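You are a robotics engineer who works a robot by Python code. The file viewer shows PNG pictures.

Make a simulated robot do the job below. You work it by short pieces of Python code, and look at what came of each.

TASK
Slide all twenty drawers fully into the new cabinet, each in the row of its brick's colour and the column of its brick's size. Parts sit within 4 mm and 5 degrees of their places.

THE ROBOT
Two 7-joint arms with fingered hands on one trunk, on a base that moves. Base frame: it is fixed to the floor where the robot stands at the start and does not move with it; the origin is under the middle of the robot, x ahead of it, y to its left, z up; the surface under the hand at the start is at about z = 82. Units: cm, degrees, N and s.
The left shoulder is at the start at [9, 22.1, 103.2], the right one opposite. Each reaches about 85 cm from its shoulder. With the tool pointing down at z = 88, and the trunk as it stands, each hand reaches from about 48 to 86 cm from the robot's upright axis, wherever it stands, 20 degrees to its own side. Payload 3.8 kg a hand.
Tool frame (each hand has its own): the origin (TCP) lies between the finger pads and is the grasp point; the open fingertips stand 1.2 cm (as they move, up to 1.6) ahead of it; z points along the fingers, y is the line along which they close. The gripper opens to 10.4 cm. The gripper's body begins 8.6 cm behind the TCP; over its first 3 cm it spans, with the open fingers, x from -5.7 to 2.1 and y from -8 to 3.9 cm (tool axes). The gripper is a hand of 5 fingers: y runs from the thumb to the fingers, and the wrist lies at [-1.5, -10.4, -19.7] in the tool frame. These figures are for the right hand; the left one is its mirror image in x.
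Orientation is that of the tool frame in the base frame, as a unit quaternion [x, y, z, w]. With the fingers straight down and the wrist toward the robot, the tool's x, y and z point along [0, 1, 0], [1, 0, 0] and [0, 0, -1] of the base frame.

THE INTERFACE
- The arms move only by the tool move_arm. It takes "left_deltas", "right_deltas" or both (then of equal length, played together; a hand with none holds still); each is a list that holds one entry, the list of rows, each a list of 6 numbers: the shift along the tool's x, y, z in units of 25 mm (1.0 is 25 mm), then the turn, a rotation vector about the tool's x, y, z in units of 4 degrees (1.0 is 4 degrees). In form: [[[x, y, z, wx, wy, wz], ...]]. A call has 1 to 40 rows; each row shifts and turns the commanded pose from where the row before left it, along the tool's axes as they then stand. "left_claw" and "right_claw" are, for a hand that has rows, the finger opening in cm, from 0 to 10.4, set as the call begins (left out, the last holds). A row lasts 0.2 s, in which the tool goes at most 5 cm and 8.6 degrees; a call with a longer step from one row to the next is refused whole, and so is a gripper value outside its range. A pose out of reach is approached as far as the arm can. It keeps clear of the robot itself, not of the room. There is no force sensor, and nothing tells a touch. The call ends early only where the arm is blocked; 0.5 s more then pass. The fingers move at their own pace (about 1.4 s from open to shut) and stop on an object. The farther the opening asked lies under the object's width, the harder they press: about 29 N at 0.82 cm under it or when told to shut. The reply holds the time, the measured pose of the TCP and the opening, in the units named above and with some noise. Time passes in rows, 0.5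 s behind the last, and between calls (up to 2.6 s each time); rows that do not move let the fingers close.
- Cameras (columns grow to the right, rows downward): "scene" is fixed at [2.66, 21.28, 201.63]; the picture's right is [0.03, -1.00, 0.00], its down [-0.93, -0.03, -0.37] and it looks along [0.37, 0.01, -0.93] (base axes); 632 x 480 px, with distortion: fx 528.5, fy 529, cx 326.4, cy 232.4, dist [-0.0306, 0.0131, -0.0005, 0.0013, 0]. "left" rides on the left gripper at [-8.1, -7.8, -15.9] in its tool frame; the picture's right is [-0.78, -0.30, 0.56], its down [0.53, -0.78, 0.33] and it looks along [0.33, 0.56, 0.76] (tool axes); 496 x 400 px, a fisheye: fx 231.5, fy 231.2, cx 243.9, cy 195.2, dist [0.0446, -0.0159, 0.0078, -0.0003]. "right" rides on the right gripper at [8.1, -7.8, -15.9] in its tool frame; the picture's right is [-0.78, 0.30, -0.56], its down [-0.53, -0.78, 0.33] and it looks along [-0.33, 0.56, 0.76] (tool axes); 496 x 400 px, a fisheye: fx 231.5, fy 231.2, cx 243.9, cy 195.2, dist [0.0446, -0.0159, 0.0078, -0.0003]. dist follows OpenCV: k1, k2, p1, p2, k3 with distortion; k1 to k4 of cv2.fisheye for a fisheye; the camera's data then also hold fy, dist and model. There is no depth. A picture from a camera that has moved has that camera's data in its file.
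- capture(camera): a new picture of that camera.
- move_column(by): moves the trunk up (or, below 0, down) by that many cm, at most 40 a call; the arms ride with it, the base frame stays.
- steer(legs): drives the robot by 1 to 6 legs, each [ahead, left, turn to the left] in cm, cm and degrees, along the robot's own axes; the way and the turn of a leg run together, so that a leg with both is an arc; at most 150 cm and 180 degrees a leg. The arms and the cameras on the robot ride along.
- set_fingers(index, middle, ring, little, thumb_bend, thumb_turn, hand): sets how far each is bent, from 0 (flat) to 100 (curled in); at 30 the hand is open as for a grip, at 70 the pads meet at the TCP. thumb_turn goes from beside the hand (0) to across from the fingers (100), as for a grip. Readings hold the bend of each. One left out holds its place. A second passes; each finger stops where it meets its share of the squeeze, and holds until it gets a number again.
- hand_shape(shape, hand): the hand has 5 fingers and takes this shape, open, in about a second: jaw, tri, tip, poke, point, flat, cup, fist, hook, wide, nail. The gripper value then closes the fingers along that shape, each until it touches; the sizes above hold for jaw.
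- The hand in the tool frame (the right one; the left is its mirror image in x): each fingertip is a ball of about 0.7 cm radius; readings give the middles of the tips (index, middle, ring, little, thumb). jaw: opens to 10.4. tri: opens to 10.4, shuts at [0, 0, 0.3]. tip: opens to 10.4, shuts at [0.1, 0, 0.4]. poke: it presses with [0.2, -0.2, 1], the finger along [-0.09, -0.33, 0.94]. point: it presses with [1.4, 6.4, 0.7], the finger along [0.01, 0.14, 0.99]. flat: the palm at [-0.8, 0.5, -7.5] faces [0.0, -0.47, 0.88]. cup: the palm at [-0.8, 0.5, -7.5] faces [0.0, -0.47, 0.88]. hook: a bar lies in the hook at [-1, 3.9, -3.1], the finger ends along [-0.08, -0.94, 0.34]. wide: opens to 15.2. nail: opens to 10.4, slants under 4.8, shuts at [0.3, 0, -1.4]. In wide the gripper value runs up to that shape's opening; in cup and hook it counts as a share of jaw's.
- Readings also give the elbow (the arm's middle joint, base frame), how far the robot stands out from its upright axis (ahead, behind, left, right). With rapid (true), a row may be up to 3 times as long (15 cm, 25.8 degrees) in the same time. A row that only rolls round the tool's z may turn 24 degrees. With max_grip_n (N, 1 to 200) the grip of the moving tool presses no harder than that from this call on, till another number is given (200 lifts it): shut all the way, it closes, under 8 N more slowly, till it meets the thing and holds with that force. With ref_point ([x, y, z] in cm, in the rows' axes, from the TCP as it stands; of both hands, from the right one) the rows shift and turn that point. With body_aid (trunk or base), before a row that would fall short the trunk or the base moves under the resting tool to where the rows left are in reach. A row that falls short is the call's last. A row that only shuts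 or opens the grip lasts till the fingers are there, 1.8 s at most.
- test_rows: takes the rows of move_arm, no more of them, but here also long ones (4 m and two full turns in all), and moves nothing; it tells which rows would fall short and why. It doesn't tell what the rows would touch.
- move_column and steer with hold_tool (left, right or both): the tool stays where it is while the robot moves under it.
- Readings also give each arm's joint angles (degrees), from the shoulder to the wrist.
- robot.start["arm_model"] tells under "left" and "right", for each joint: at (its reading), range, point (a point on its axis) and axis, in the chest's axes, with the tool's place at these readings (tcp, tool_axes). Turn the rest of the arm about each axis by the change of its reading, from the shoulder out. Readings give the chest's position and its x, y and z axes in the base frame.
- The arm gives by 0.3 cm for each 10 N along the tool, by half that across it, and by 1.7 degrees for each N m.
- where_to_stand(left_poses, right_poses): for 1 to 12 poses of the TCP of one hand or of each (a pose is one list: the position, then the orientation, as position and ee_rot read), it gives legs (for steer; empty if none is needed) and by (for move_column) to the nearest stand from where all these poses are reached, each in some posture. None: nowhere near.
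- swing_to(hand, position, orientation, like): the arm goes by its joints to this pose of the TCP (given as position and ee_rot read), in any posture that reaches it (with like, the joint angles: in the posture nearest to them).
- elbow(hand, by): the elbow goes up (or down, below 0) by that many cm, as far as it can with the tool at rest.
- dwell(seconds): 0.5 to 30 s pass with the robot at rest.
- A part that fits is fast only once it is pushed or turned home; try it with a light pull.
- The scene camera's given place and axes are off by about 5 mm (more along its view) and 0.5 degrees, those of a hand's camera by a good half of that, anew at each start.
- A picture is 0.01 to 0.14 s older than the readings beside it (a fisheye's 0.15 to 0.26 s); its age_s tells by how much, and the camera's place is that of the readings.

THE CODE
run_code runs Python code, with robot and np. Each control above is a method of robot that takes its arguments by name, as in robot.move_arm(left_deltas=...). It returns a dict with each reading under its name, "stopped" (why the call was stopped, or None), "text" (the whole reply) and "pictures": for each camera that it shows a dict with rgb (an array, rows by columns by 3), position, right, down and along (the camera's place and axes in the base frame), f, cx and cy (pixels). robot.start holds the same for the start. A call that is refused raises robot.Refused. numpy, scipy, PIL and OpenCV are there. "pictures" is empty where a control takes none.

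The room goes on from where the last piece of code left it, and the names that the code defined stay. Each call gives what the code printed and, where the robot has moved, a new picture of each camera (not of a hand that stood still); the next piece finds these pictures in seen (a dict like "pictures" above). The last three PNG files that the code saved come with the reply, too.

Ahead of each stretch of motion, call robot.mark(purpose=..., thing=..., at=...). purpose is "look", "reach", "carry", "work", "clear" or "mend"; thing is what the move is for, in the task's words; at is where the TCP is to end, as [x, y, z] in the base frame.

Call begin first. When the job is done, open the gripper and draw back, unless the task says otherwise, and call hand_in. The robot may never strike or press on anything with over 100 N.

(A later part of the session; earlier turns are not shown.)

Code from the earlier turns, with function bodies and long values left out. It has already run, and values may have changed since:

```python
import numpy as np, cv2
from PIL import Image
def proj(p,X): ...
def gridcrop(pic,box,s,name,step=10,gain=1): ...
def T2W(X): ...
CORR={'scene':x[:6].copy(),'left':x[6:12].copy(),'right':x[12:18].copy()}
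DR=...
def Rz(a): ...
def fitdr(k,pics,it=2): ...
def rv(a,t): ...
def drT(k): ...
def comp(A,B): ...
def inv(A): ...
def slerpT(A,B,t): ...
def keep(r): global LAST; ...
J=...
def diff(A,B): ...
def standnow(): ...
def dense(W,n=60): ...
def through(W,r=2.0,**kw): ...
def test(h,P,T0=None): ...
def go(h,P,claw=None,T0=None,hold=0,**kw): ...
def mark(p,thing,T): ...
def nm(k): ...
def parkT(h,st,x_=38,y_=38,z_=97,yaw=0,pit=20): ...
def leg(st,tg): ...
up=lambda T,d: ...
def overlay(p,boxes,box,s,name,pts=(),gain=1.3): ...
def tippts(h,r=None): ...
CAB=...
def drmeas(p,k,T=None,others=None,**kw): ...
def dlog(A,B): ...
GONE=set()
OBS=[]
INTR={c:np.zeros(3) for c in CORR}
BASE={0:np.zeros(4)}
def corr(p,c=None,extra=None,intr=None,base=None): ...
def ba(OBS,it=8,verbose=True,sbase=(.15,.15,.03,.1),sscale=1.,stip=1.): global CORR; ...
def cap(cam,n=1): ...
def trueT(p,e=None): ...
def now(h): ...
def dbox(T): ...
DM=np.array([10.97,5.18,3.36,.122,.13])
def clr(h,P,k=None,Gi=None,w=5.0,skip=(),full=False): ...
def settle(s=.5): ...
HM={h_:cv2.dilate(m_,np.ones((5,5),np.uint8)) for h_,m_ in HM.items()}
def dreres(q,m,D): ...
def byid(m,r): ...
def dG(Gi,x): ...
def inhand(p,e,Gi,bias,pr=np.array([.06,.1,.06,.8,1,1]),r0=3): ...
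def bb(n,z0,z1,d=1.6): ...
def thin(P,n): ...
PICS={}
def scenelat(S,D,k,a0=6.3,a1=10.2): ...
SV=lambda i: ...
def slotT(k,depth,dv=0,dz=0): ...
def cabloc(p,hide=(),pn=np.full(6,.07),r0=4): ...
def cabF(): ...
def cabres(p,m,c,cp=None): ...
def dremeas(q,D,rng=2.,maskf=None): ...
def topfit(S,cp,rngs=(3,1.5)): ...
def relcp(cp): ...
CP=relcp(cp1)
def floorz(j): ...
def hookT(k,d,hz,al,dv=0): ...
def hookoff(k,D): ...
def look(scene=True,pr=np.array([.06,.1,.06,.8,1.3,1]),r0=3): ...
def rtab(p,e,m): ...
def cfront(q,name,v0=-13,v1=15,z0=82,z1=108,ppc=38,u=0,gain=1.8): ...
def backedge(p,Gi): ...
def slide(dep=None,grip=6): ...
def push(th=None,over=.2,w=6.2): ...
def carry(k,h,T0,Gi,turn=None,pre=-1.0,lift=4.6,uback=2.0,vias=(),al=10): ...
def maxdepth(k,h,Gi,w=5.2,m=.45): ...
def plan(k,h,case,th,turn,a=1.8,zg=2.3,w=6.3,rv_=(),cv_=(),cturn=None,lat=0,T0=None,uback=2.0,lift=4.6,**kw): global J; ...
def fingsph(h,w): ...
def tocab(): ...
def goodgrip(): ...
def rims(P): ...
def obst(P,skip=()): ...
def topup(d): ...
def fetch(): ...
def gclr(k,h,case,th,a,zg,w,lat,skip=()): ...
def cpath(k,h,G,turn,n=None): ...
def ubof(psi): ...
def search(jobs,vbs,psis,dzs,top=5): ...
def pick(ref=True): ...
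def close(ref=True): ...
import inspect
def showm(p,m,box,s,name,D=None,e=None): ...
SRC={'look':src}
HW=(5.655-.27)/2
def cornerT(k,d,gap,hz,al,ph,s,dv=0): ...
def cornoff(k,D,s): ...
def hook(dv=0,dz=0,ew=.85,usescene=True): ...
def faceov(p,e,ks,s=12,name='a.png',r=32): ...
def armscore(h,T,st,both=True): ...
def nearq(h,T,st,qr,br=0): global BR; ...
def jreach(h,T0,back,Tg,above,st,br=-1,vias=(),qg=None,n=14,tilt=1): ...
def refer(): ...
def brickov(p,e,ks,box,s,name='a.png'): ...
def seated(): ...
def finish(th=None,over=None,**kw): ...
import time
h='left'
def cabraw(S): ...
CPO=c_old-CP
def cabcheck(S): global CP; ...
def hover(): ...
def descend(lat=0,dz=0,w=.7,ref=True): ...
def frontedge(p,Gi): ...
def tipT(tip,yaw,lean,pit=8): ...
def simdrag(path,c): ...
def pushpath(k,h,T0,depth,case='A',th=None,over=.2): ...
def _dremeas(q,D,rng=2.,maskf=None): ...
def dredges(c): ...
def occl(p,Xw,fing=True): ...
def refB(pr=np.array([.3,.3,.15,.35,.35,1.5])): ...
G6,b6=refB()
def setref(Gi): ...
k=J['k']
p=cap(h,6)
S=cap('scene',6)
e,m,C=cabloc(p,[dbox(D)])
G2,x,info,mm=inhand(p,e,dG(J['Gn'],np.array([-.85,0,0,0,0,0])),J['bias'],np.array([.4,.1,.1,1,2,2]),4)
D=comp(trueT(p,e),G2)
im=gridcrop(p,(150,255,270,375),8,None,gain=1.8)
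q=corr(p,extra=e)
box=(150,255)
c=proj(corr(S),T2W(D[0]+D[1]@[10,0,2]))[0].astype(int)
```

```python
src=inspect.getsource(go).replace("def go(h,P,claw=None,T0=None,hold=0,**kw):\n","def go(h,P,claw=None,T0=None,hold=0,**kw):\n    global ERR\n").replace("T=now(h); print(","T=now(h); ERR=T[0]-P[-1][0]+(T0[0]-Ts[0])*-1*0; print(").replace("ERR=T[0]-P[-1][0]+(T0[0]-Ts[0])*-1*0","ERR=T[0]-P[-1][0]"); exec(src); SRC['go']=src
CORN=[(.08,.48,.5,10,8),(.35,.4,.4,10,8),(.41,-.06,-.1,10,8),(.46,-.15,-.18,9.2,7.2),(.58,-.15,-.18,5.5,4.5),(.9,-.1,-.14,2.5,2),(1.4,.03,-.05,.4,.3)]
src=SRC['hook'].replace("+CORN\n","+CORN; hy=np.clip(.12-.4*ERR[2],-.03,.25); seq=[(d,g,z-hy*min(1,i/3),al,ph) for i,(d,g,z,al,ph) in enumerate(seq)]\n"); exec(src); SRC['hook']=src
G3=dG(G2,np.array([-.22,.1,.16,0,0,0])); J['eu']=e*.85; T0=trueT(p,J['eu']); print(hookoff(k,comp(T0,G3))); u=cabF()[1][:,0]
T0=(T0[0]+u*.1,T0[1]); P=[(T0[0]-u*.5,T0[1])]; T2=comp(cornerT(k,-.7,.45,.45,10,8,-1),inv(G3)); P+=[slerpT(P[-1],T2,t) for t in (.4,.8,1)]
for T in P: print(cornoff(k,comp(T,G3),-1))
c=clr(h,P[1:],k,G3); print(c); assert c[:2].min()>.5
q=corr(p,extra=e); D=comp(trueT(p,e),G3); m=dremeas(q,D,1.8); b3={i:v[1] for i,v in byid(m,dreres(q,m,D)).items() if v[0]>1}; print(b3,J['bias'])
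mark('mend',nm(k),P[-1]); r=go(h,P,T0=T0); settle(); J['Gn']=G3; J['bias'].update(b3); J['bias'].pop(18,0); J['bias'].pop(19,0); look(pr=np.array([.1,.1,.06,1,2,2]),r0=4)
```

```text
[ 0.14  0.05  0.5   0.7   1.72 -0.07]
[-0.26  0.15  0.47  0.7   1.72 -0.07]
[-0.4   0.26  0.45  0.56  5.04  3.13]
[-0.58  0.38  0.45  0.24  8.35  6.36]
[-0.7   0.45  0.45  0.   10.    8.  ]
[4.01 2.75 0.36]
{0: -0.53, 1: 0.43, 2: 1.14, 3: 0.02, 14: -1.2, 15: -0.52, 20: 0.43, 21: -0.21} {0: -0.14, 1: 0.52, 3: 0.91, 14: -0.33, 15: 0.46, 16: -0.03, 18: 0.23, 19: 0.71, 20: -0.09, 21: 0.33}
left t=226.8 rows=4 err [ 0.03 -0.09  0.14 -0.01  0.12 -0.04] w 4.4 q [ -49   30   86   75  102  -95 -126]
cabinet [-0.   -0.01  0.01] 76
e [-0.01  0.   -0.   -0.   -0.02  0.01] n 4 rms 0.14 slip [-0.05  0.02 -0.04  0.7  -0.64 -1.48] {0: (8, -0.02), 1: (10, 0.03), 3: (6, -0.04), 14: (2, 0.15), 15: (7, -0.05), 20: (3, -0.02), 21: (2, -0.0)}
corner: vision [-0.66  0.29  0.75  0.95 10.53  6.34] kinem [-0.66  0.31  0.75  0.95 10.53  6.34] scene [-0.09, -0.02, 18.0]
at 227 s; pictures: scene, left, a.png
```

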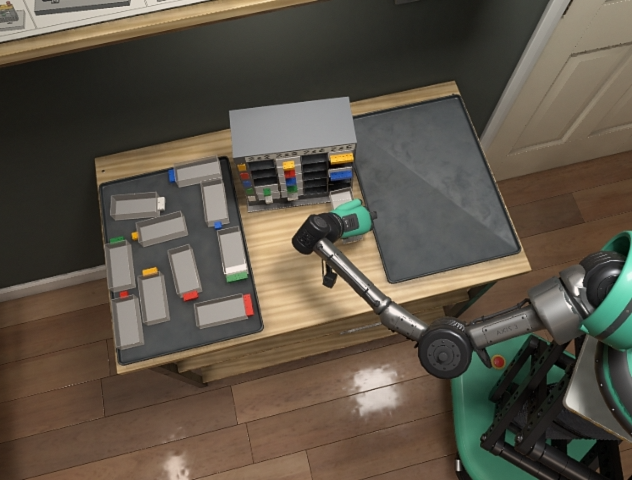

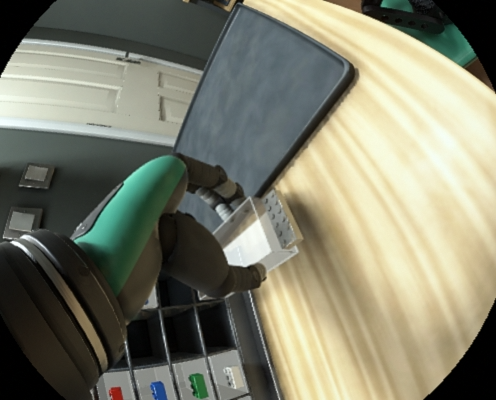

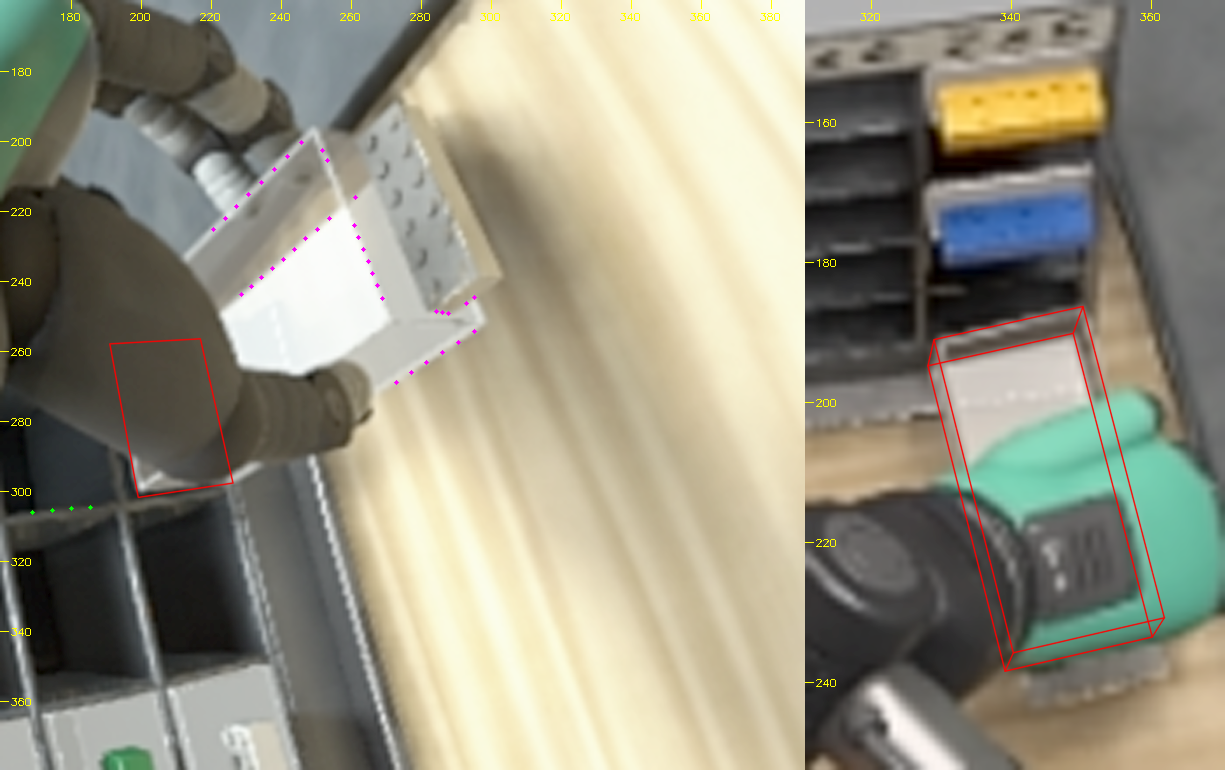

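```python
J['dep']=min(maxdepth(J['k'],h,J['Gn'],m=.4),6); print(J['dep'],ERR); ok=hook() and slide(); print(ok)
```

```text
2.3000000000000007 [ 0.03 -0.09  0.14]
dv 0.05 [1.43 1.96 9.  ]
left t=229.4 rows=8 err [-0.11  0.19 -0.02 -0.08 -0.15  0.01] w 4.48 q [ -50   46   83   57  102 -103 -128]
far edge False False slip [-0.19  0.02 -0.   -0.53 -3.16 -1.83] {0: (9, -0.01), 1: (9, 0.01), 3: (6, 0.01), 15: (8, -0.01), 20: (3, -0.03), 21: (3, 0.06)}
at entry [ 1.22 -0.14  0.35 -0.53  3.73 -1.51]
cabinet [-0.   -0.01  0.01] 76
front edge 0 0
Traceback (most recent call last):
  File "code135", line 2, in <module>
    J['dep']=min(maxdepth(J['k'],h,J['Gn'],m=.4),6); print(J['dep'],ERR); ok=hook() and slide(); print(ok)
                                                                                        ~~~~~^^
  File "code62", line 4, in slide
    P=through([T1,comp(hookT(k,dep,.08+J['dz'],0,J['dv']),inv(Gm))],v=1.8); c=clr(h,P,k); assert c[:2].min()>.25,c
                                                                                                 ^^^^^^^^^^^^^^^
AssertionError: [0.13 4.08 9.  ]
at 229 s; pictures: scene, left, b.png
```

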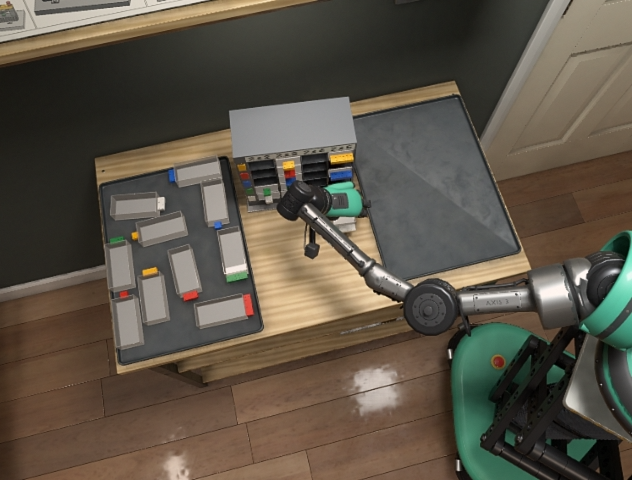

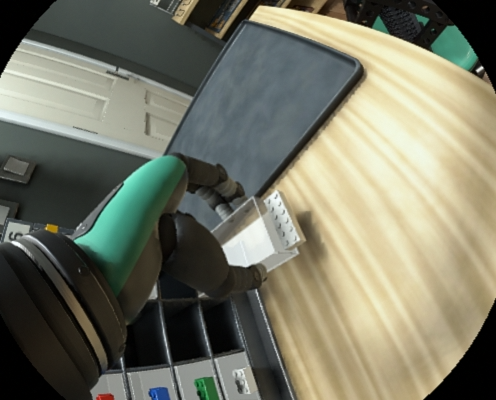

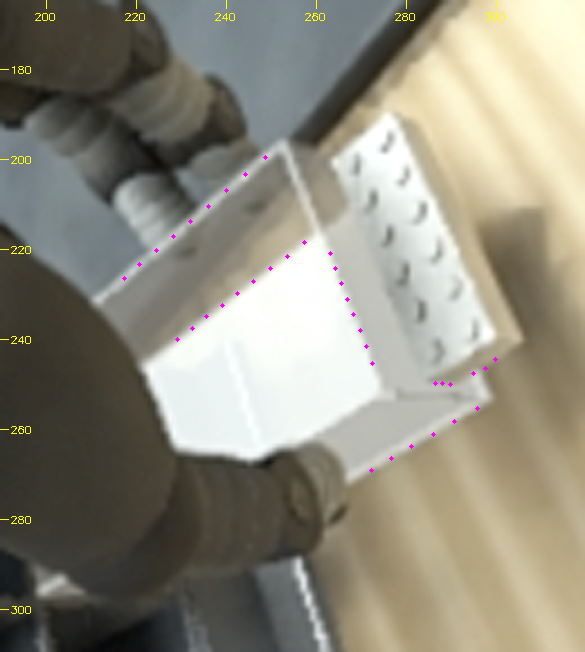

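```python
p=cap(h,6); S=cap('scene',6); T=trueT(p); D=comp(T,J['G1']); Sl=hookT(k,DM[0],0,0); th_=tippts(h)[4]; tc=(T[0]+T[1]@th_-Sl[0])@Sl[1]
print('thumb in slot frame',tc,'in drawer',((tippts(h)[[0,1,4]]@T[1].T+T[0]-D[0])@D[1]).round(2),'tool z in slot',Sl[1].T@T[1][:,2],'y',Sl[1].T@T[1][:,1])
gridcrop(p,(160,260,260,340),8,'a.png',gain=1.8); c=proj(corr(S),T2W(D[0]+D[1]@[10,0,2]))[0].astype(int); gridcrop(S,(c[0]-30,c[1]-25,c[0]+25,c[1]+25),12,'b.png',gain=1.6)
d0=hookoff(k,D)[0]; PP=[]
for t in np.linspace(0,1,7)[1:]:
    R=Sl[1]@rv([0,1,0],-np.radians(15*min(1,t*1.25)))@Sl[1].T@T[1]; pt=np.array([tc[0]+2.3*t,tc[1],tc[2]+(2.68-tc[2])*min(1,2*t)]); PP.append((Sl[0]+Sl[1]@pt-R@th_,R))
print(d0,clr(h,PP,k,full=True)[:,0].round(2),clr(h,PP[-1:],k,w=6.2),test(h,PP,T),Sl[1].T@PP[-1][1][:,2])
```

```text
thumb in slot frame [-6.89  3.1   2.32] in drawer [[ 2.16 -3.11  2.39]
 [ 3.92 -3.07  2.77]
 [ 2.92  2.98  2.52]] tool z in slot [ 0.28 -0.03 -0.96] y [-0.   -1.    0.03]
1.2219942642005517 [1.47 1.39 1.34 1.29 1.18 0.8 ] [0.8  3.24 9.  ] every row is in reach [ 0.52 -0.03 -0.85]
at 229 s; pictures: scene, a.png, b.png
```

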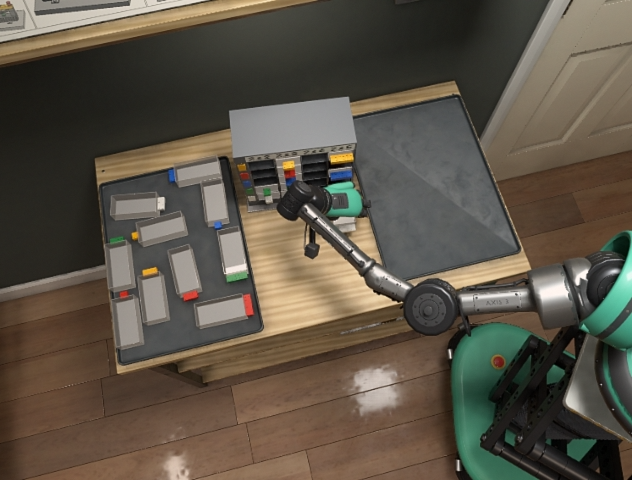

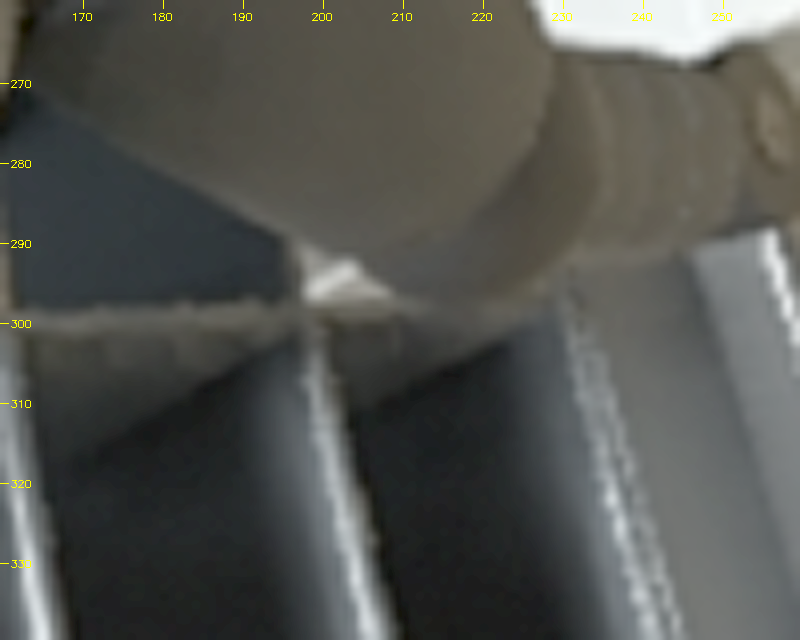

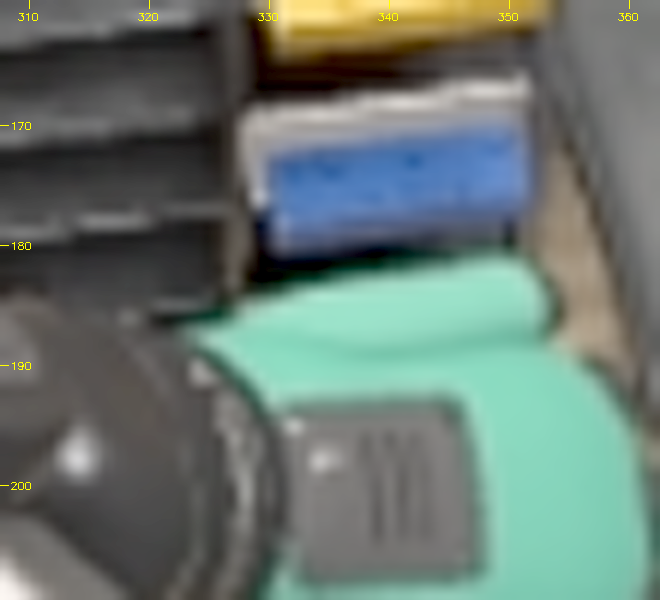

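```python
mark('carry',nm(k),PP[-1]); r=go(h,PP,T0=T,claw=0,max_grip_n=5); assert not r['stopped']
p=cap(h,4); S=cap('scene',4); cabcheck(S); T=trueT(p); Dn=hookT(k,d0+2.3,0,0)
G4,x,info,mm=inhand(p,np.zeros(6),comp(inv(T),Dn),J['bias'],np.array([.4,.15,.2,1,2,1]),5); D=comp(T,G4); print(x,info,hookoff(k,D)); J['depth']=hookoff(k,D)[0]
overlay(p,[dbox(D)],(180,160,330,320),5,'a.png'); c=proj(corr(S),T2W(D[0]))[0].astype(int); overlay(S,[dbox(D),bb(6,1.2,2.16)@D[1].T+D[0]],(c[0]-30,c[1]-45,c[0]+30,c[1]+20),10,'b.png')
```

```text
left t=231.1 rows=6 err [-0.17 -0.14 -0.19  0.08 -0.07 -0.02] w 4.56 q [ -45   40   86   62  103  -98 -135]
cabinet [-0.   -0.01  0.01] 76
[-0.37  0.   -0.14 -0.04 -2.79 -0.2 ] {0: (9, -0.02), 1: (9, -0.01), 2: (1, -0.04), 3: (6, 0.12), 14: (1, 0.11), 15: (6, -0.0), 20: (3, 0.06), 21: (3, -0.09)} [ 3.28 -0.03  0.28 -0.03  2.79 -0.2 ]
at 231 s; pictures: scene, left, a.png, b.png
```

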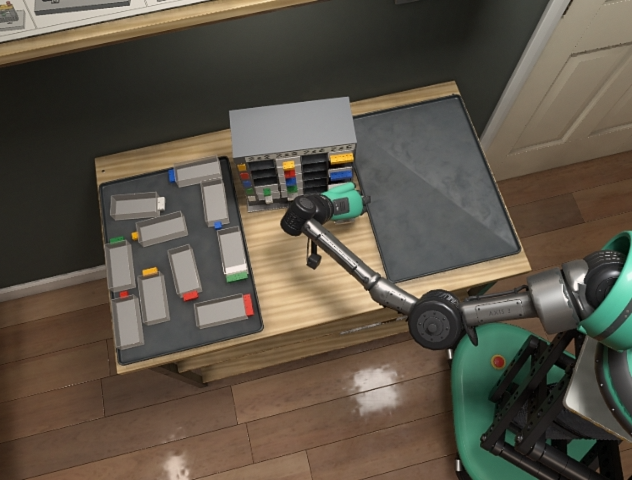

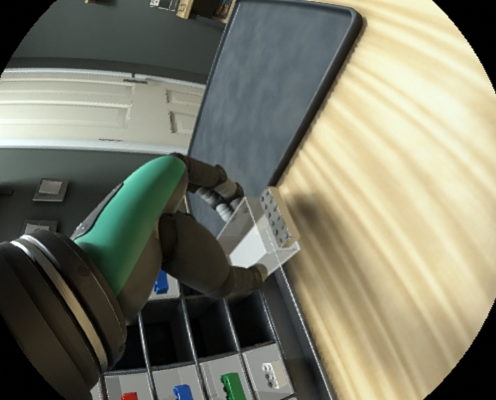

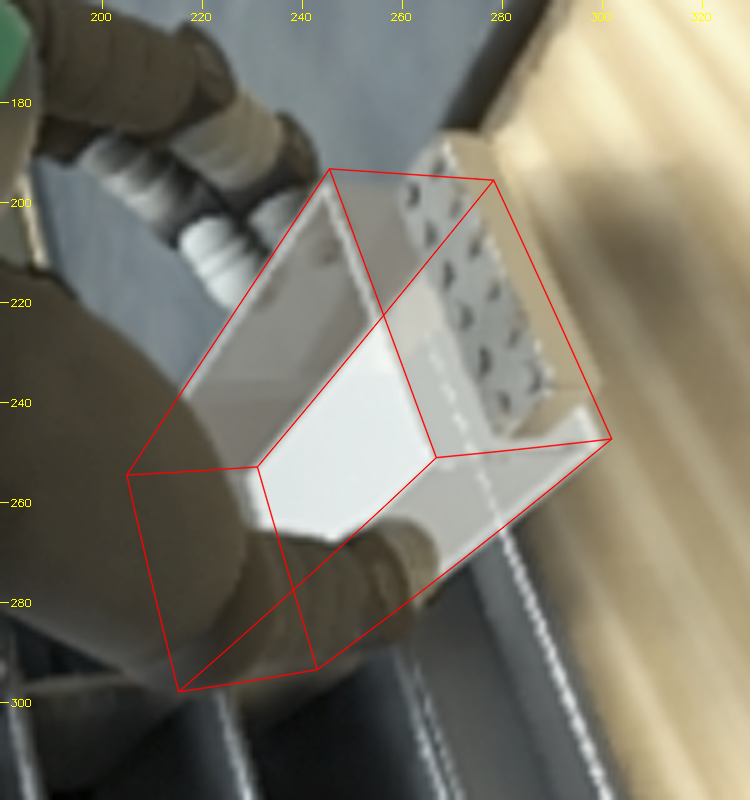

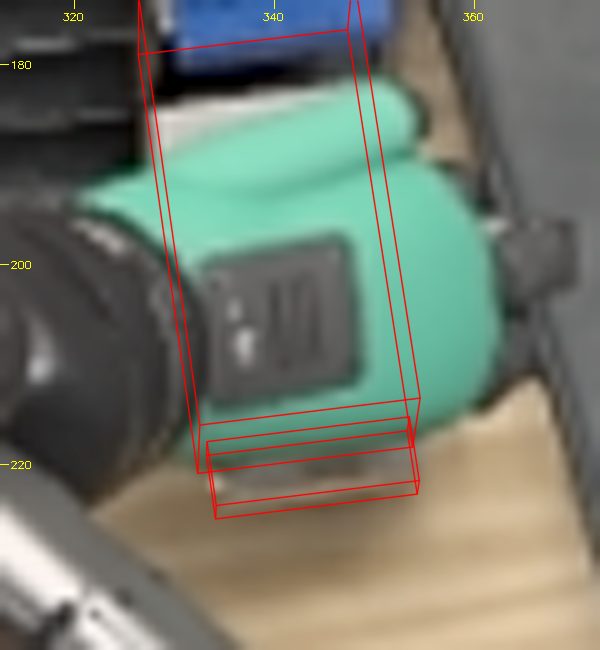

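```python
J['depth']=3.35; J['eu']=np.zeros(6); push(th=46,over=.25)
```

```text
[1.03 1.3  9.  ] 0.31 every row is in reach
left t=235.6 rows=12 err [ 0.01 -0.14 -0.04  0.19  0.16 -0.25] w 6.3 q [ -40   44   87   45  103  -95 -156]
cabinet [ 0.   -0.01  0.01] 76
tip vs front [-2.11 -0.2   1.46]
at 236 s; pictures: scene, left, d.png
```

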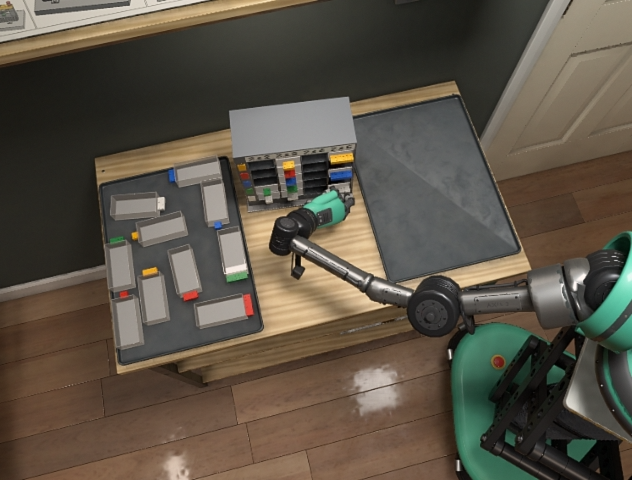

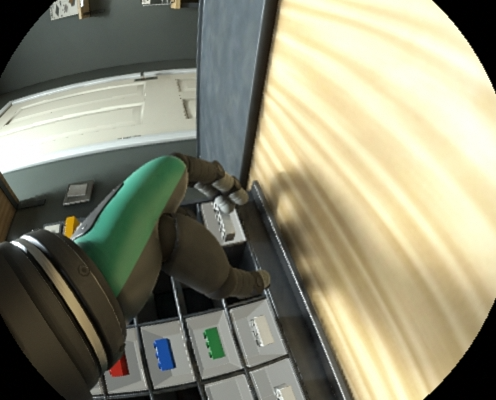

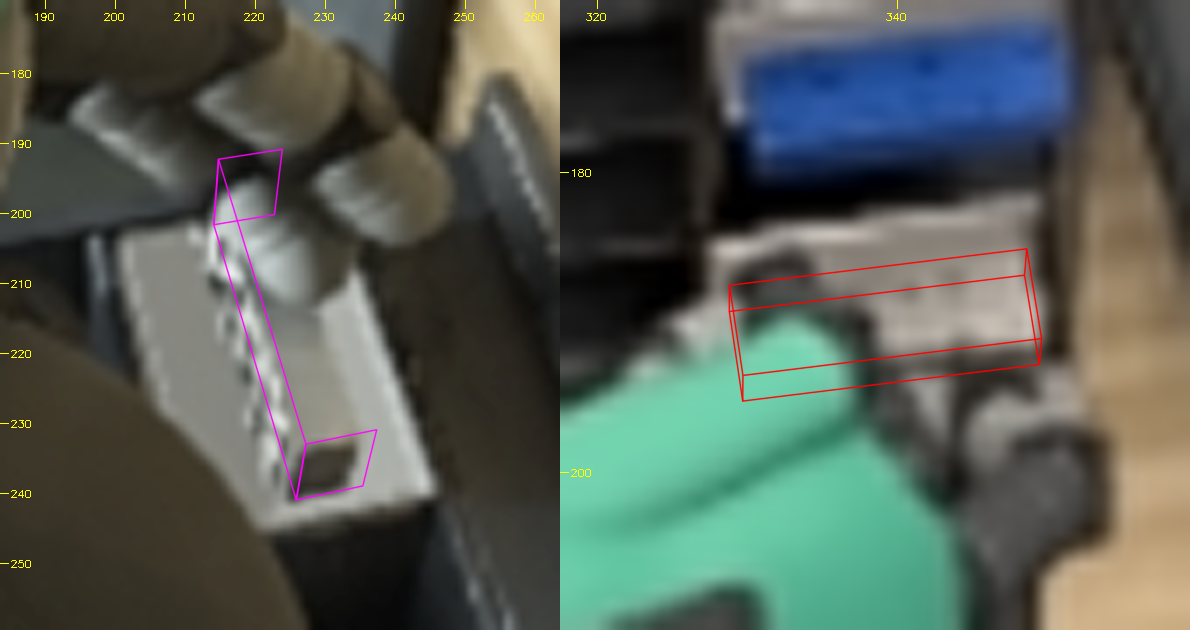

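```python
t0=time.time(); BR=-1; S=cap('scene',8)
for k_ in ('L5','L6','L9','L4'):
    d,r_=fitdr(k_,[corr(S)],3); print(k_,np.array(DR[k_][:3]).round(2),np.array(d[:3]).round(2),round(r_,2))
jobs=[('L1','right','A',25,1.8,90),('L8','right','A',25,1.8,90),('L2','right','A',15,1.8,0),('L3','right','A',25,1.8,0),('L10','right','A',25,1.8,0),('L4','right','A',15,1.8,180),('L5','right','A',10,1.8,180),('L6','right','A',10,1.8,180),('L7','right','A',20,1.8,-90),('L7','right','B',35,2,-90),('L9','right','B',17,1.6,-90)]
vbs,psis,dzs=[35,42,48,54,60,66],[0,15,30,45,55],[4,12,18,24]
STS,M=search(jobs,vbs,psis,dzs,top=6); print(time.time()-t0)
m=M[:,[0,1,2,3,4,5,6,7,8,10]].min(1); print([(STS[j][1:],M[j].round()) for j in np.argsort(-m)[:5]])
```

```text
L5 [-17.63  45.69 180.18] [-17.84  45.64 180.3 ] 1.33
L6 [ -3.97  45.9  179.43] [ -4.17  45.87 179.56] 1.67
L9 [ 16.21  24.18 -91.15] [ 16.06  24.18 -90.99] 1.31
L4 [-14.01  38.88 179.97] [-13.8   39.11 180.05] 1.03
L1 right A 25 90 66/0/24:35 66/15/24:34 66/0/18:32 60/45/24:32 66/15/18:31 60/0/24:31
L8 right A 25 90 66/15/24:44 60/0/24:42 66/0/18:39 60/15/24:37 66/30/24:37 66/30/18:37
L2 right A 15 0 60/15/24:25 66/0/18:25 60/0/24:25 60/30/24:23 60/45/24:23 60/55/24:22
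L3 right A 25 0 66/0/24:21 60/0/24:20 54/0/24:20 66/15/24:15 48/0/24:15 60/15/24:14
L10 right A 25 0 66/0/24:36 66/15/24:35 66/30/24:35 66/45/24:33 66/55/18:32 66/55/24:32
L4 right A 15 180 66/15/24:37 66/0/24:37 66/0/12:33 60/30/24:32 60/15/24:31 60/0/24:30
L5 right A 10 180 66/0/24:27 66/30/24:27 66/15/24:26 60/0/24:23 66/0/18:22 66/45/24:22
L6 right A 10 180 66/0/18:40 66/15/18:38 60/30/24:36 60/15/24:36 66/30/18:35 66/15/24:34
L7 right A 20 -90 66/55/12:26 66/45/12:22 66/55/18:21 66/55/4:21 60/55/4:20 60/55/12:20
L7 right B 35 -90 60/0/24:25 66/15/24:24 66/30/24:23 66/0/24:21 54/0/24:21 66/0/18:20
L9 right B 17 -90 48/15/24:33 48/0/18:29 42/15/24:28 42/30/24:26 48/30/24:26 48/15/18:25
22.681050300598145
[((42, 55, 24), array([12., 18., 13.,  5., 13., 10.,  2., 18.,  0.,  5., 18.])), ((48, 55, 24), array([21., 25., 15.,  6., 18., 20.,  7., 20., -2.,  9.,  0.])), ((54, 30, 18), array([14., 21., 10., -0., 13., 18.,  4., 21., -2.,  5.,  5.])), ((48, 45, 18), array([10., 16.,  6., -3.,  8., 12., -1., 15.,  0.,  0., 13.])), ((54, 30, 12), array([ 9., 13.,  3., -3.,  7., 16., -0., 15.,  1., -2., 12.]))]
at 236 s; pictures: none, as the robot has not moved
```

```python
t0=time.time(); BR=-1
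jobs=[('L1','right','A',25,1.8,90),('L2','right','A',15,1.8,0),('L3','right','A',20,1.8,0),('L10','right','A',20,1.8,0),('L4','right','A',15,1.8,180),('L5','right','A',10,1.8,180),('L7','right','B',35,2,-90),('L9','right','B',17,1.6,-90),('L9','right','B',12,2.5,-90)]
vbs,psis,dzs=[48,52,55,58,62],[-10,0,8,15,25],[14,19,24]
STS,M=search(jobs,vbs,psis,dzs,top=4); print(time.time()-t0)
M4=M.reshape(len(vbs),len(psis),len(dzs),-1); B_=M4.max(2)
for i,vb in enumerate(vbs):
    for j,ps in enumerate(psis): print(vb,ps,M4[i,j,2].round(),B_[i,j,-2:].round(),dzs[M4[i,j,:,-2].argmax()])
```

```text
L1 right A 25 90 58/-10/24:34 62/0/24:34 62/8/24:33 62/-10/19:32
L2 right A 15 0 62/8/24:27 62/15/24:26 62/-10/14:25 62/25/24:25
L3 right A 20 0 62/-10/24:24 62/0/24:22 58/0/24:22 58/-10/24:20
L10 right A 20 0 62/-10/24:33 62/25/24:31 62/8/24:31 62/15/24:31
L4 right A 15 180 58/-10/24:38 62/-10/19:37 55/-10/24:37 62/8/24:34
L5 right A 10 180 62/-10/24:33 58/-10/24:31 55/-10/24:28 62/-10/19:27
L7 right B 35 -90 58/-10/24:34 55/-10/24:30 62/-10/19:29 62/0/24:26
L9 right B 17 -90 48/15/24:33 48/0/19:30 48/25/24:28 48/8/19:27
L9 right B 12 -90 48/25/19:24 48/0/19:23 48/25/24:23 48/15/14:23
10.150872707366943
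48 -10 [ 23.  16.  12.  22.  29.  22.  18. -99. -99.] [-50.  -1.] 14
48 0 [16. 16. 11. 20. 19. 15. 18.  0. -5.] [30. 24.] 19
48 8 [14. 16. 11. 20. 16. 12. 15. 25. 16.] [27. 21.] 19
48 15 [13. 17. 11. 21. 14.  9. 12. 34. 22.] [34. 23.] 24
48 25 [13. 16. 12. 20. 14.  7. 10. 29. 24.] [29. 24.] 24
52 -10 [ 27.  20.  15.  24.  33.  26.  25. -99. -99.] [-99. -99.] 14
52 0 [ 20.  20.  16.  23.  24.  17.  20. -99. -99.] [20. 13.] 19
52 8 [ 18.  20.  15.  23.  21.  14.  17.   6. -99.] [18.  6.] 19
52 15 [ 17.  19.  15.  24.  19.  11.  14.  14. -99.] [24. 19.] 14
52 25 [ 18.  21.  13.  22.  19.  10.  13.  12. -99.] [22. 15.] 19
55 -10 [ 31.  22.  18.  26.  37.  29.  30. -99. -99.] [-99. -99.] 14
55 0 [ 24.  22.  19.  26.  27.  19.  22. -99. -99.] [ 13. -99.] 14
55 8 [ 22.  21.  18.  26.  25.  16.  19. -99. -99.] [  6. -99.] 14
55 15 [ 22.  22.  16.  26.  23.  13.  16. -99. -99.] [ 17. -99.] 14
55 25 [ 22.  21.  13.  25.  23.  12.  15. -99. -99.] [ 12. -99.] 14
58 -10 [ 35.   0.  21.  29.  39.  31.  34. -99. -99.] [-99. -99.] 14
58 0 [ 28.  23.  22.  28.  29.  21.  24. -99. -99.] [-99. -99.] 14
58 8 [ 27.  24.  19.  28.  29.  18.  21. -99. -99.] [-99. -99.] 14
58 15 [ 26.  24.  16.  28.  28.  16.  19. -99. -99.] [-99. -99.] 14
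58 25 [ 24.  23.  14.  27.  28.  16.  17. -99. -99.] [-99. -99.] 14
62 -10 [ 26. -99.  24.  34.  34.  34.  12. -99. -99.] [-99. -99.] 14
62 0 [ 34.  23.  23.  31.  33.  24.  27. -99. -99.] [-99. -99.] 14
62 8 [ 33.  27.  19.  31.  35.  23.  24. -99. -99.] [-99. -99.] 14
62 15 [ 32.  26.  17.  31.  35.  21.  21. -99. -99.] [-99. -99.] 14
62 25 [ 28.  26.  14.  32.  33.  21.  20. -99. -99.] [-99. -99.] 14
at 236 s; pictures: none, as the robot has not moved
```

```python
h='left'; st=standnow(); T0=now(h); Tp=parkT('left',st,33,46,95,-12,30); A=(T0[0]+[-5,-.5,2],T0[1])
W=[T0,A]+[(A[0]*(1-t)+Tp[0]*t+np.array([-2,0,2])*np.sin(np.pi*t),slerpT(A,Tp,t)[1]) for t in np.linspace(0,1,9)[1:]]; P=through(W,r=2.5)
c=clr(h,dense(P[1:],2),'R5',w=6.3); tx=test(h,P,T0); print(len(P),c,tx); assert c.min()>1 and tx.startswith('every')
mark('clear',nm('R5'),Tp); go(h,P,T0=T0)
B=lambda s:(np.array([s[0],s[1],0]),Rz(s[2])); s1=(-54.8,-45,0); s2=(-52.6,52.5,0)
for hh in ('left','right'):
    Tn=up(now(hh),5); PP=[comp(B(np.array(a[:3])*(1-t)+np.array(b)*t),comp(inv(B(st)),Tn)) for a,b in ((st,s1),(s1,s2)) for t in np.linspace(0,1,25)]; print(hh,clr(hh,PP,w=10),PP[-1][0],leg(st,s1),leg(s1,s2))
```

```text
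14 [3.95 3.39 9.  ] every row is in reach
left t=238.9 rows=14 err [ 0.2   0.    0.26  0.13 -0.24  0.39] w 6.31 q [-35  11  55 142  56 -49 -12]
left [9.08 6.05 9.  ] [-19.46  98.64 100.26] [-0.38, 11.9, 44.39] [2.2, 97.5, 0.0]
right [10.91  5.43  9.  ] [-13.37   7.76  93.06] [-0.38, 11.9, 44.39] [2.2, 97.5, 0.0]
at 239 s; pictures: scene, left
```

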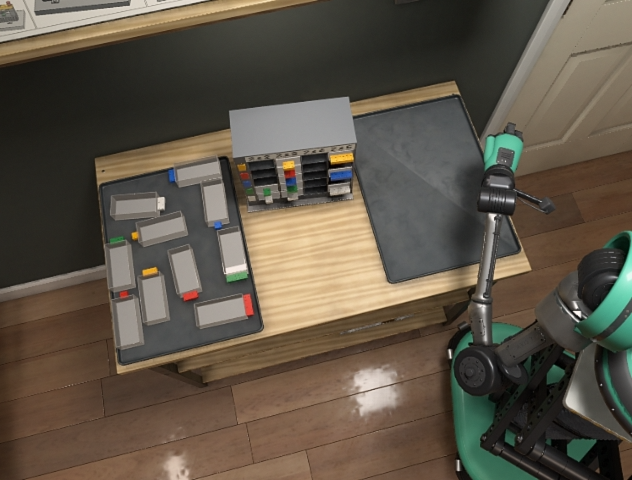

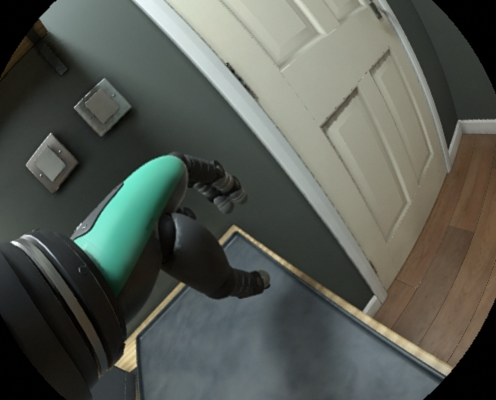

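```python
SL=cap('scene',8); print(LAST['left_elbow'],LAST['right_elbow']) if 'left_elbow' in LAST else print([k_ for k_ in LAST])
mark('reach',nm('L9'),(np.array([-13.4,7.8,93.]),np.eye(3)))
r=keep(robot.move_column(by=5)); print(r['stopped'],standnow()); assert not r['stopped']
st=standnow(); r=keep(robot.steer(legs=[leg(st,s1),leg(s1,s2)])); STAND=3; BASE[3]=BASE[2].copy(); print(r['stopped'],r['time_s'],np.array(standnow()),now('right')[0],now('left')[0])
```

```text
[15.71, -9.07, 94.98] [-13.71, -67.47, 96.1]
None (np.float64(-58.81898400105099), np.float64(-55.88414956711821), np.float64(-44.38660587027048), 17.5)
None 248.7 [-53.67  53.11   0.91  17.5 ] [-13.53   9.08  93.13] [-20.86 100.02 100.17]
at 249 s; pictures: scene, right, left
```

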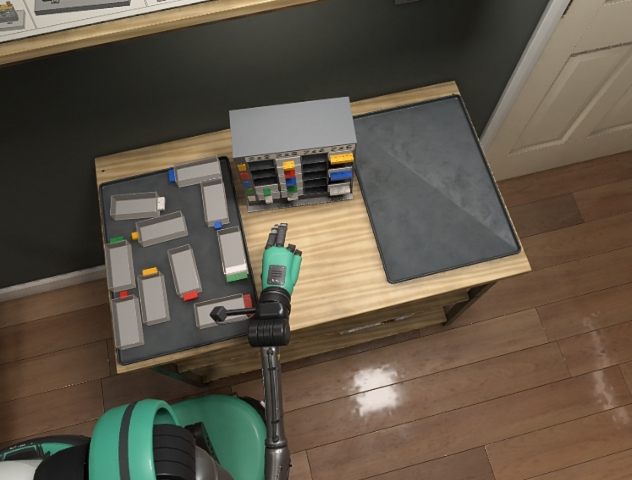

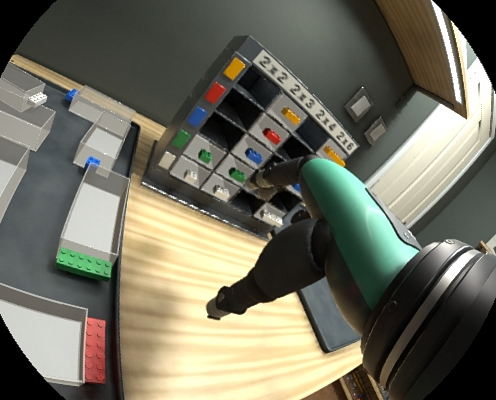

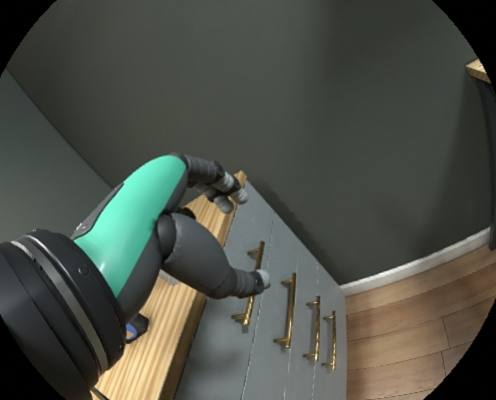

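```python
h='right'; p=cap(h,8); PICS['st3']=p; print([(o['name'],o.get('tip') is not None) for o in OBS],CORR['right'],INTR,tippts(h),LAST['right_width'],LAST['right_joint angles'])
e,m,C=cabloc(p,pn=np.array([.3,.3,.3,.4,.4,.4]),r0=5); print(e,len(m['E']),np.std(cabres(corr(p,extra=e),m,CAB)),diff(trueT(p),trueT(p,e)))
q=corr(p,extra=e); ms=[m_ for m_ in (drmeas(q,o,sig=.75) for o in ('L2','L10','L9','L7','L1')) if m_]; print([(m_['k'],dlog(drT(m_['k']),m_['T']).round(2)) for m_ in ms])
T=trueT(p); overlay(p,[dbox(drT(o)) for o in DR if o not in GONE]+[bb(DR[o][4],1.2,2.16)@hookT(o,DM[0],0,0)[1].T+hookT(o,DM[0],0,0)[0] for o in GONE],(0,30,370,400),3,'a.png',pts=tippts(h)[[0,1,4]]@T[1].T+T[0])
```

```text
[('S3', False), ('S0', False), ('L0', False), ('L2', False), ('L3', False), ('L5', True), ('R0', False), ('R2', False), ('L7', True), ('L8', False), ('L9', False), ('L13', False), ('R1ref', False), ('R1pre', False), ('st2', False)] [-0.    0.08  0.22  0.06 -0.06  0.3 ] {'scene': array([0., 0., 0.]), 'left': array([0., 0., 0.]), 'right': array([0., 0., 0.])} [[ 0.79  5.79  0.31]
 [-0.97  5.92  0.42]
 [-2.54 -0.69 -5.48]
 [-3.71 -0.89 -6.07]
 [ 0.02 -5.97  0.17]] 10.2 [-30.4, 17.4, 31.9, 131.7, 18.6, -39.4, 13.9]
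[ 0.1   0.17  0.07 -0.16  0.2  -0.04] 140 0.3334671108569374 [-0.13  0.1  -0.28  0.09  0.17  0.08]
[('L2', array([ 0.04,  0.12, -0.05,  0.25, -0.12, -0.21])), ('L10', array([ 0.22,  0.04, -0.15, -0.23, -0.13, -0.18])), ('L9', array([-0.04,  0.29, -0.19, -0.91, -0.16, -0.26])), ('L7', array([-0.14,  0.65, -0.43,  1.13,  0.04, -0.05])), ('L1', array([-0.01, -0.12, -0.14, -1.03,  1.03, -0.48]))]
at 249 s; pictures: a.png
```

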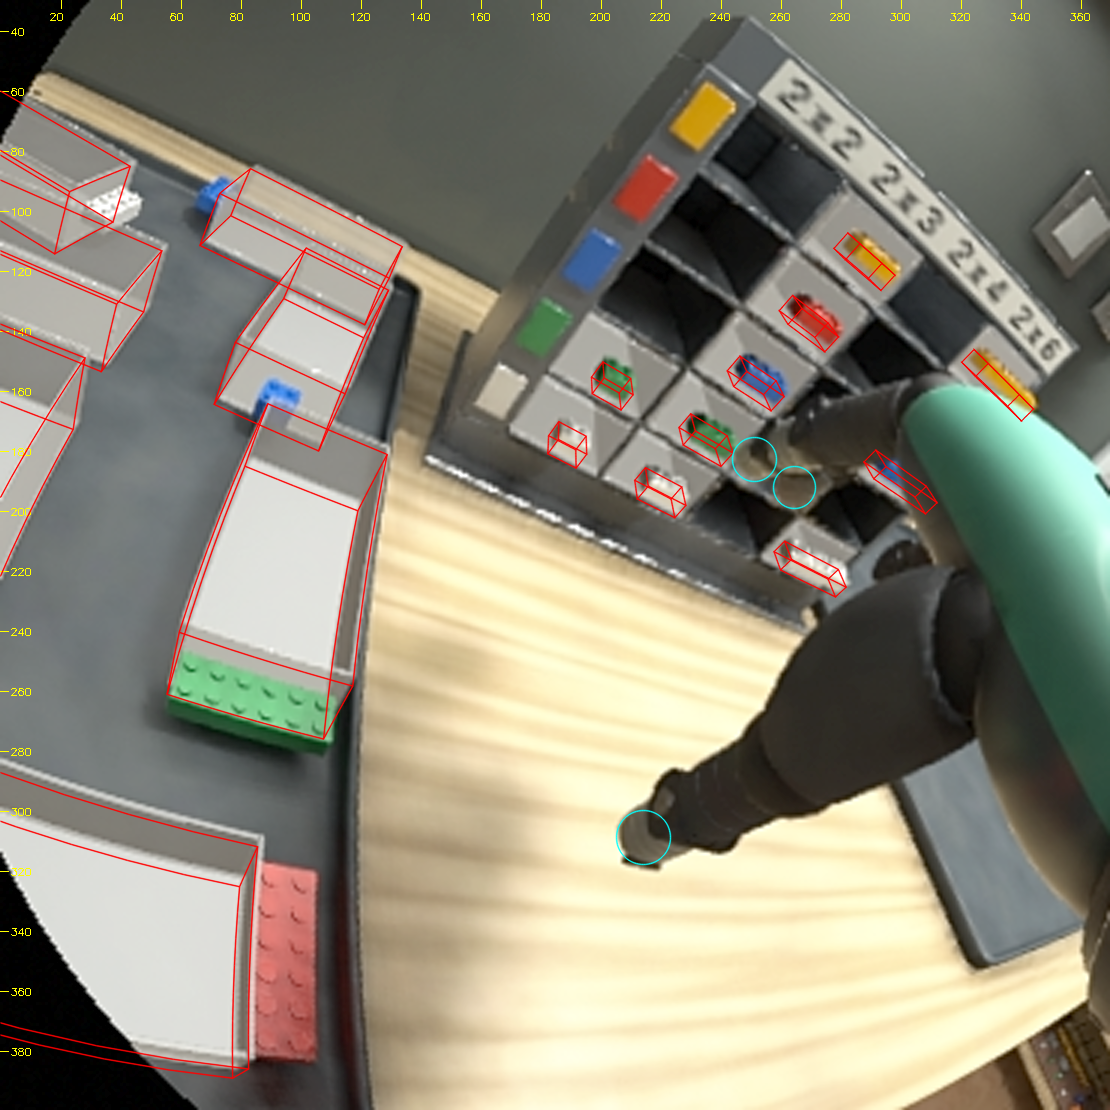

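```python
def rebase():
    global CPO
    CPO=cabraw(SL)[0]-CP
OBS.append(dict(name='st3',p=p,dr=[m_ for m_ in ms if m_['k']!='L7'],cab=m,e=np.zeros(6))); ba(OBS,verbose=False); rebase(); print(OBS[-1]['e'],CORR,CAB['dv'],CAB['du'],CAB['dz'],CPO)
for k_ in ('L5','L6'):
    d,r_=fitdr(k_,[corr(SL)],3); DR[k_][:3]=d[:3]
print({k_:np.round(DR[k_][:3],2).tolist() for k_ in DR if k_ not in GONE})
st=standnow(); T0=now(h)
for th,a,zg in ((15,1.6,2.9),(19,1.6,2.92)):
    plan('L9','right','B',th,-20,a=a,zg=zg,w=6.6,back=(0,0,0),rv_=[(-7,24,93.5)],cv_=[(2,30,93),(-9,22,95)],cturn=-90,T0=T0,stop=2.0,above=4.2)
    print(gclr('L9',h,'B',th,a,zg,6.6,0)); I=comp(slotT('L9',J['dep']),J['G'])
    for tp_ in (38,44):
        PP=pushpath('L9',h,I,J['dep'],'B',tp_,.2); print(tp_,clr(h,dense(PP,2),'L9',w=6.2),test(h,thin(J['P'],12)+thin(J['C'],16)+[I]+thin(PP,10),T0)[:250])
```

```text
cost 942.8 scale -0.09 z0 82.433 base {1: array([-0.03, -0.11,  0.01, -0.04]), 2: array([ 0.06, -0.02,  0.  , -0.12]), 3: array([-0.07,  0.  , -0.02,  0.03])}
[ 0.05  0.05  0.02 -0.04  0.05  0.02] {'scene': array([ 0.54,  0.31,  0.14,  0.46,  0.2 , -0.12]), 'left': array([-0.12, -0.19, -0.1 ,  0.24,  0.17, -0.23]), 'right': array([ 0.14,  0.15,  0.25,  0.02, -0.08,  0.37])} -0.3524174056020538 -0.09997026718320037 85.07365850272464 [ 0.02 -0.03 -0.17]
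{'L1': [-20.47, 24.61, 88.81], 'L2': [-7.18, 19.45, -1.1], 'L3': [-9.04, 31.14, 3.48], 'L4': [-14.01, 38.87, 179.91], 'L5': [-17.84, 45.61, 180.27], 'L6': [-4.18, 45.84, 179.53], 'L7': [2.69, 34.93, -87.74], 'L8': [10.25, 40.48, 80.93], 'L9': [16.04, 24.11, -91.45], 'L10': [6.64, 21.37, -2.59]}
L9 blue 2x4 drawer rows 14 17 depth 4.9 | reach clr [6.51 2.51 9.  ] own 0.91 carry clr [6.45 4.21 0.75] end [6.51 2.51 9.  ] push [-0.92  0.83  9.  ]
right hand would fall short: row 34 (row 34: the arm is stretched; short by 4.6 cm and 0.0 degrees; the last pose is in reach with the trunk moved by -20.0 cm; with body_aid the robot looks for a place from which the rows are in reach)
idx 0.32 mid 0.74 thumb 2.14 hand 4.54 own 0.63 tipz [2.31 2.75 2.63]
38 [0.61 0.55 9.  ] every row is in reach
44 [1.09 0.55 9.  ] every row is in reach
L9 blue 2x4 drawer rows 14 17 depth 5.2 | reach clr [6.43 2.48 9.  ] own 0.89 carry clr [6.84 4.18 0.75] end [6.43 2.48 9.  ] push [-0.54  0.82  9.  ]
right hand would fall short: row 34 (row 34: the arm is stretched; short by 3.3 cm and 0.0 degrees; the last pose is in reach with the trunk moved by -10.0 cm; with body_aid the robot looks for a place from which the rows are in reach)
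idx 0.29 mid 0.82 thumb 2.17 hand 4.46 own 0.63 tipz [2.28 2.84 2.66]
38 [0.61 0.55 9.  ] every row is in reach
44 [1.09 0.55 9.  ] every row is in reach
at 249 s; pictures: scene
```

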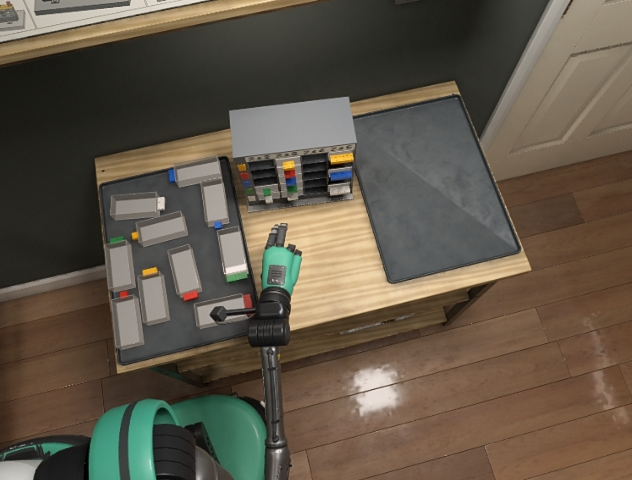

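```python
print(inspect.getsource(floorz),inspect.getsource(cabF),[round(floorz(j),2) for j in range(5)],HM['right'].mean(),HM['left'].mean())
plan('L9','right','B',18,-20,a=1.7,zg=2.9,w=6.8,back=(0,0,0),rv_=[(-7,24,93.5)],cv_=[(2,30,93),(-9,22,95)],cturn=-90,T0=T0,stop=2.0,above=4.2)
hover()
```

```text
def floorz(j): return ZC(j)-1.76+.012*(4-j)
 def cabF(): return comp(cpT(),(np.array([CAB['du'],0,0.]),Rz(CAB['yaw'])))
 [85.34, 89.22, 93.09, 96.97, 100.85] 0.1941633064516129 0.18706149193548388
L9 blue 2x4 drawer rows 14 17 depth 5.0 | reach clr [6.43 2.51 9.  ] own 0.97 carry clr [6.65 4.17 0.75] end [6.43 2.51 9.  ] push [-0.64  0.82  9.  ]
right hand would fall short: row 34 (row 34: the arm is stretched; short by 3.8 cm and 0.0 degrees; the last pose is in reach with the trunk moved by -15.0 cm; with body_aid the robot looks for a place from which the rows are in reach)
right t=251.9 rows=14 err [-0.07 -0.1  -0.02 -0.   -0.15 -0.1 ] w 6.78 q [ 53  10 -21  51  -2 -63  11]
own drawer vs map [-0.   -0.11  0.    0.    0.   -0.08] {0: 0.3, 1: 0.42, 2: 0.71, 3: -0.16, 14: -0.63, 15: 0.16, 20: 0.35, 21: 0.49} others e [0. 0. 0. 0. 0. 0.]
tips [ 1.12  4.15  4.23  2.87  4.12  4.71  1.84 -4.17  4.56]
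at 252 s; pictures: scene, right, a.png
```

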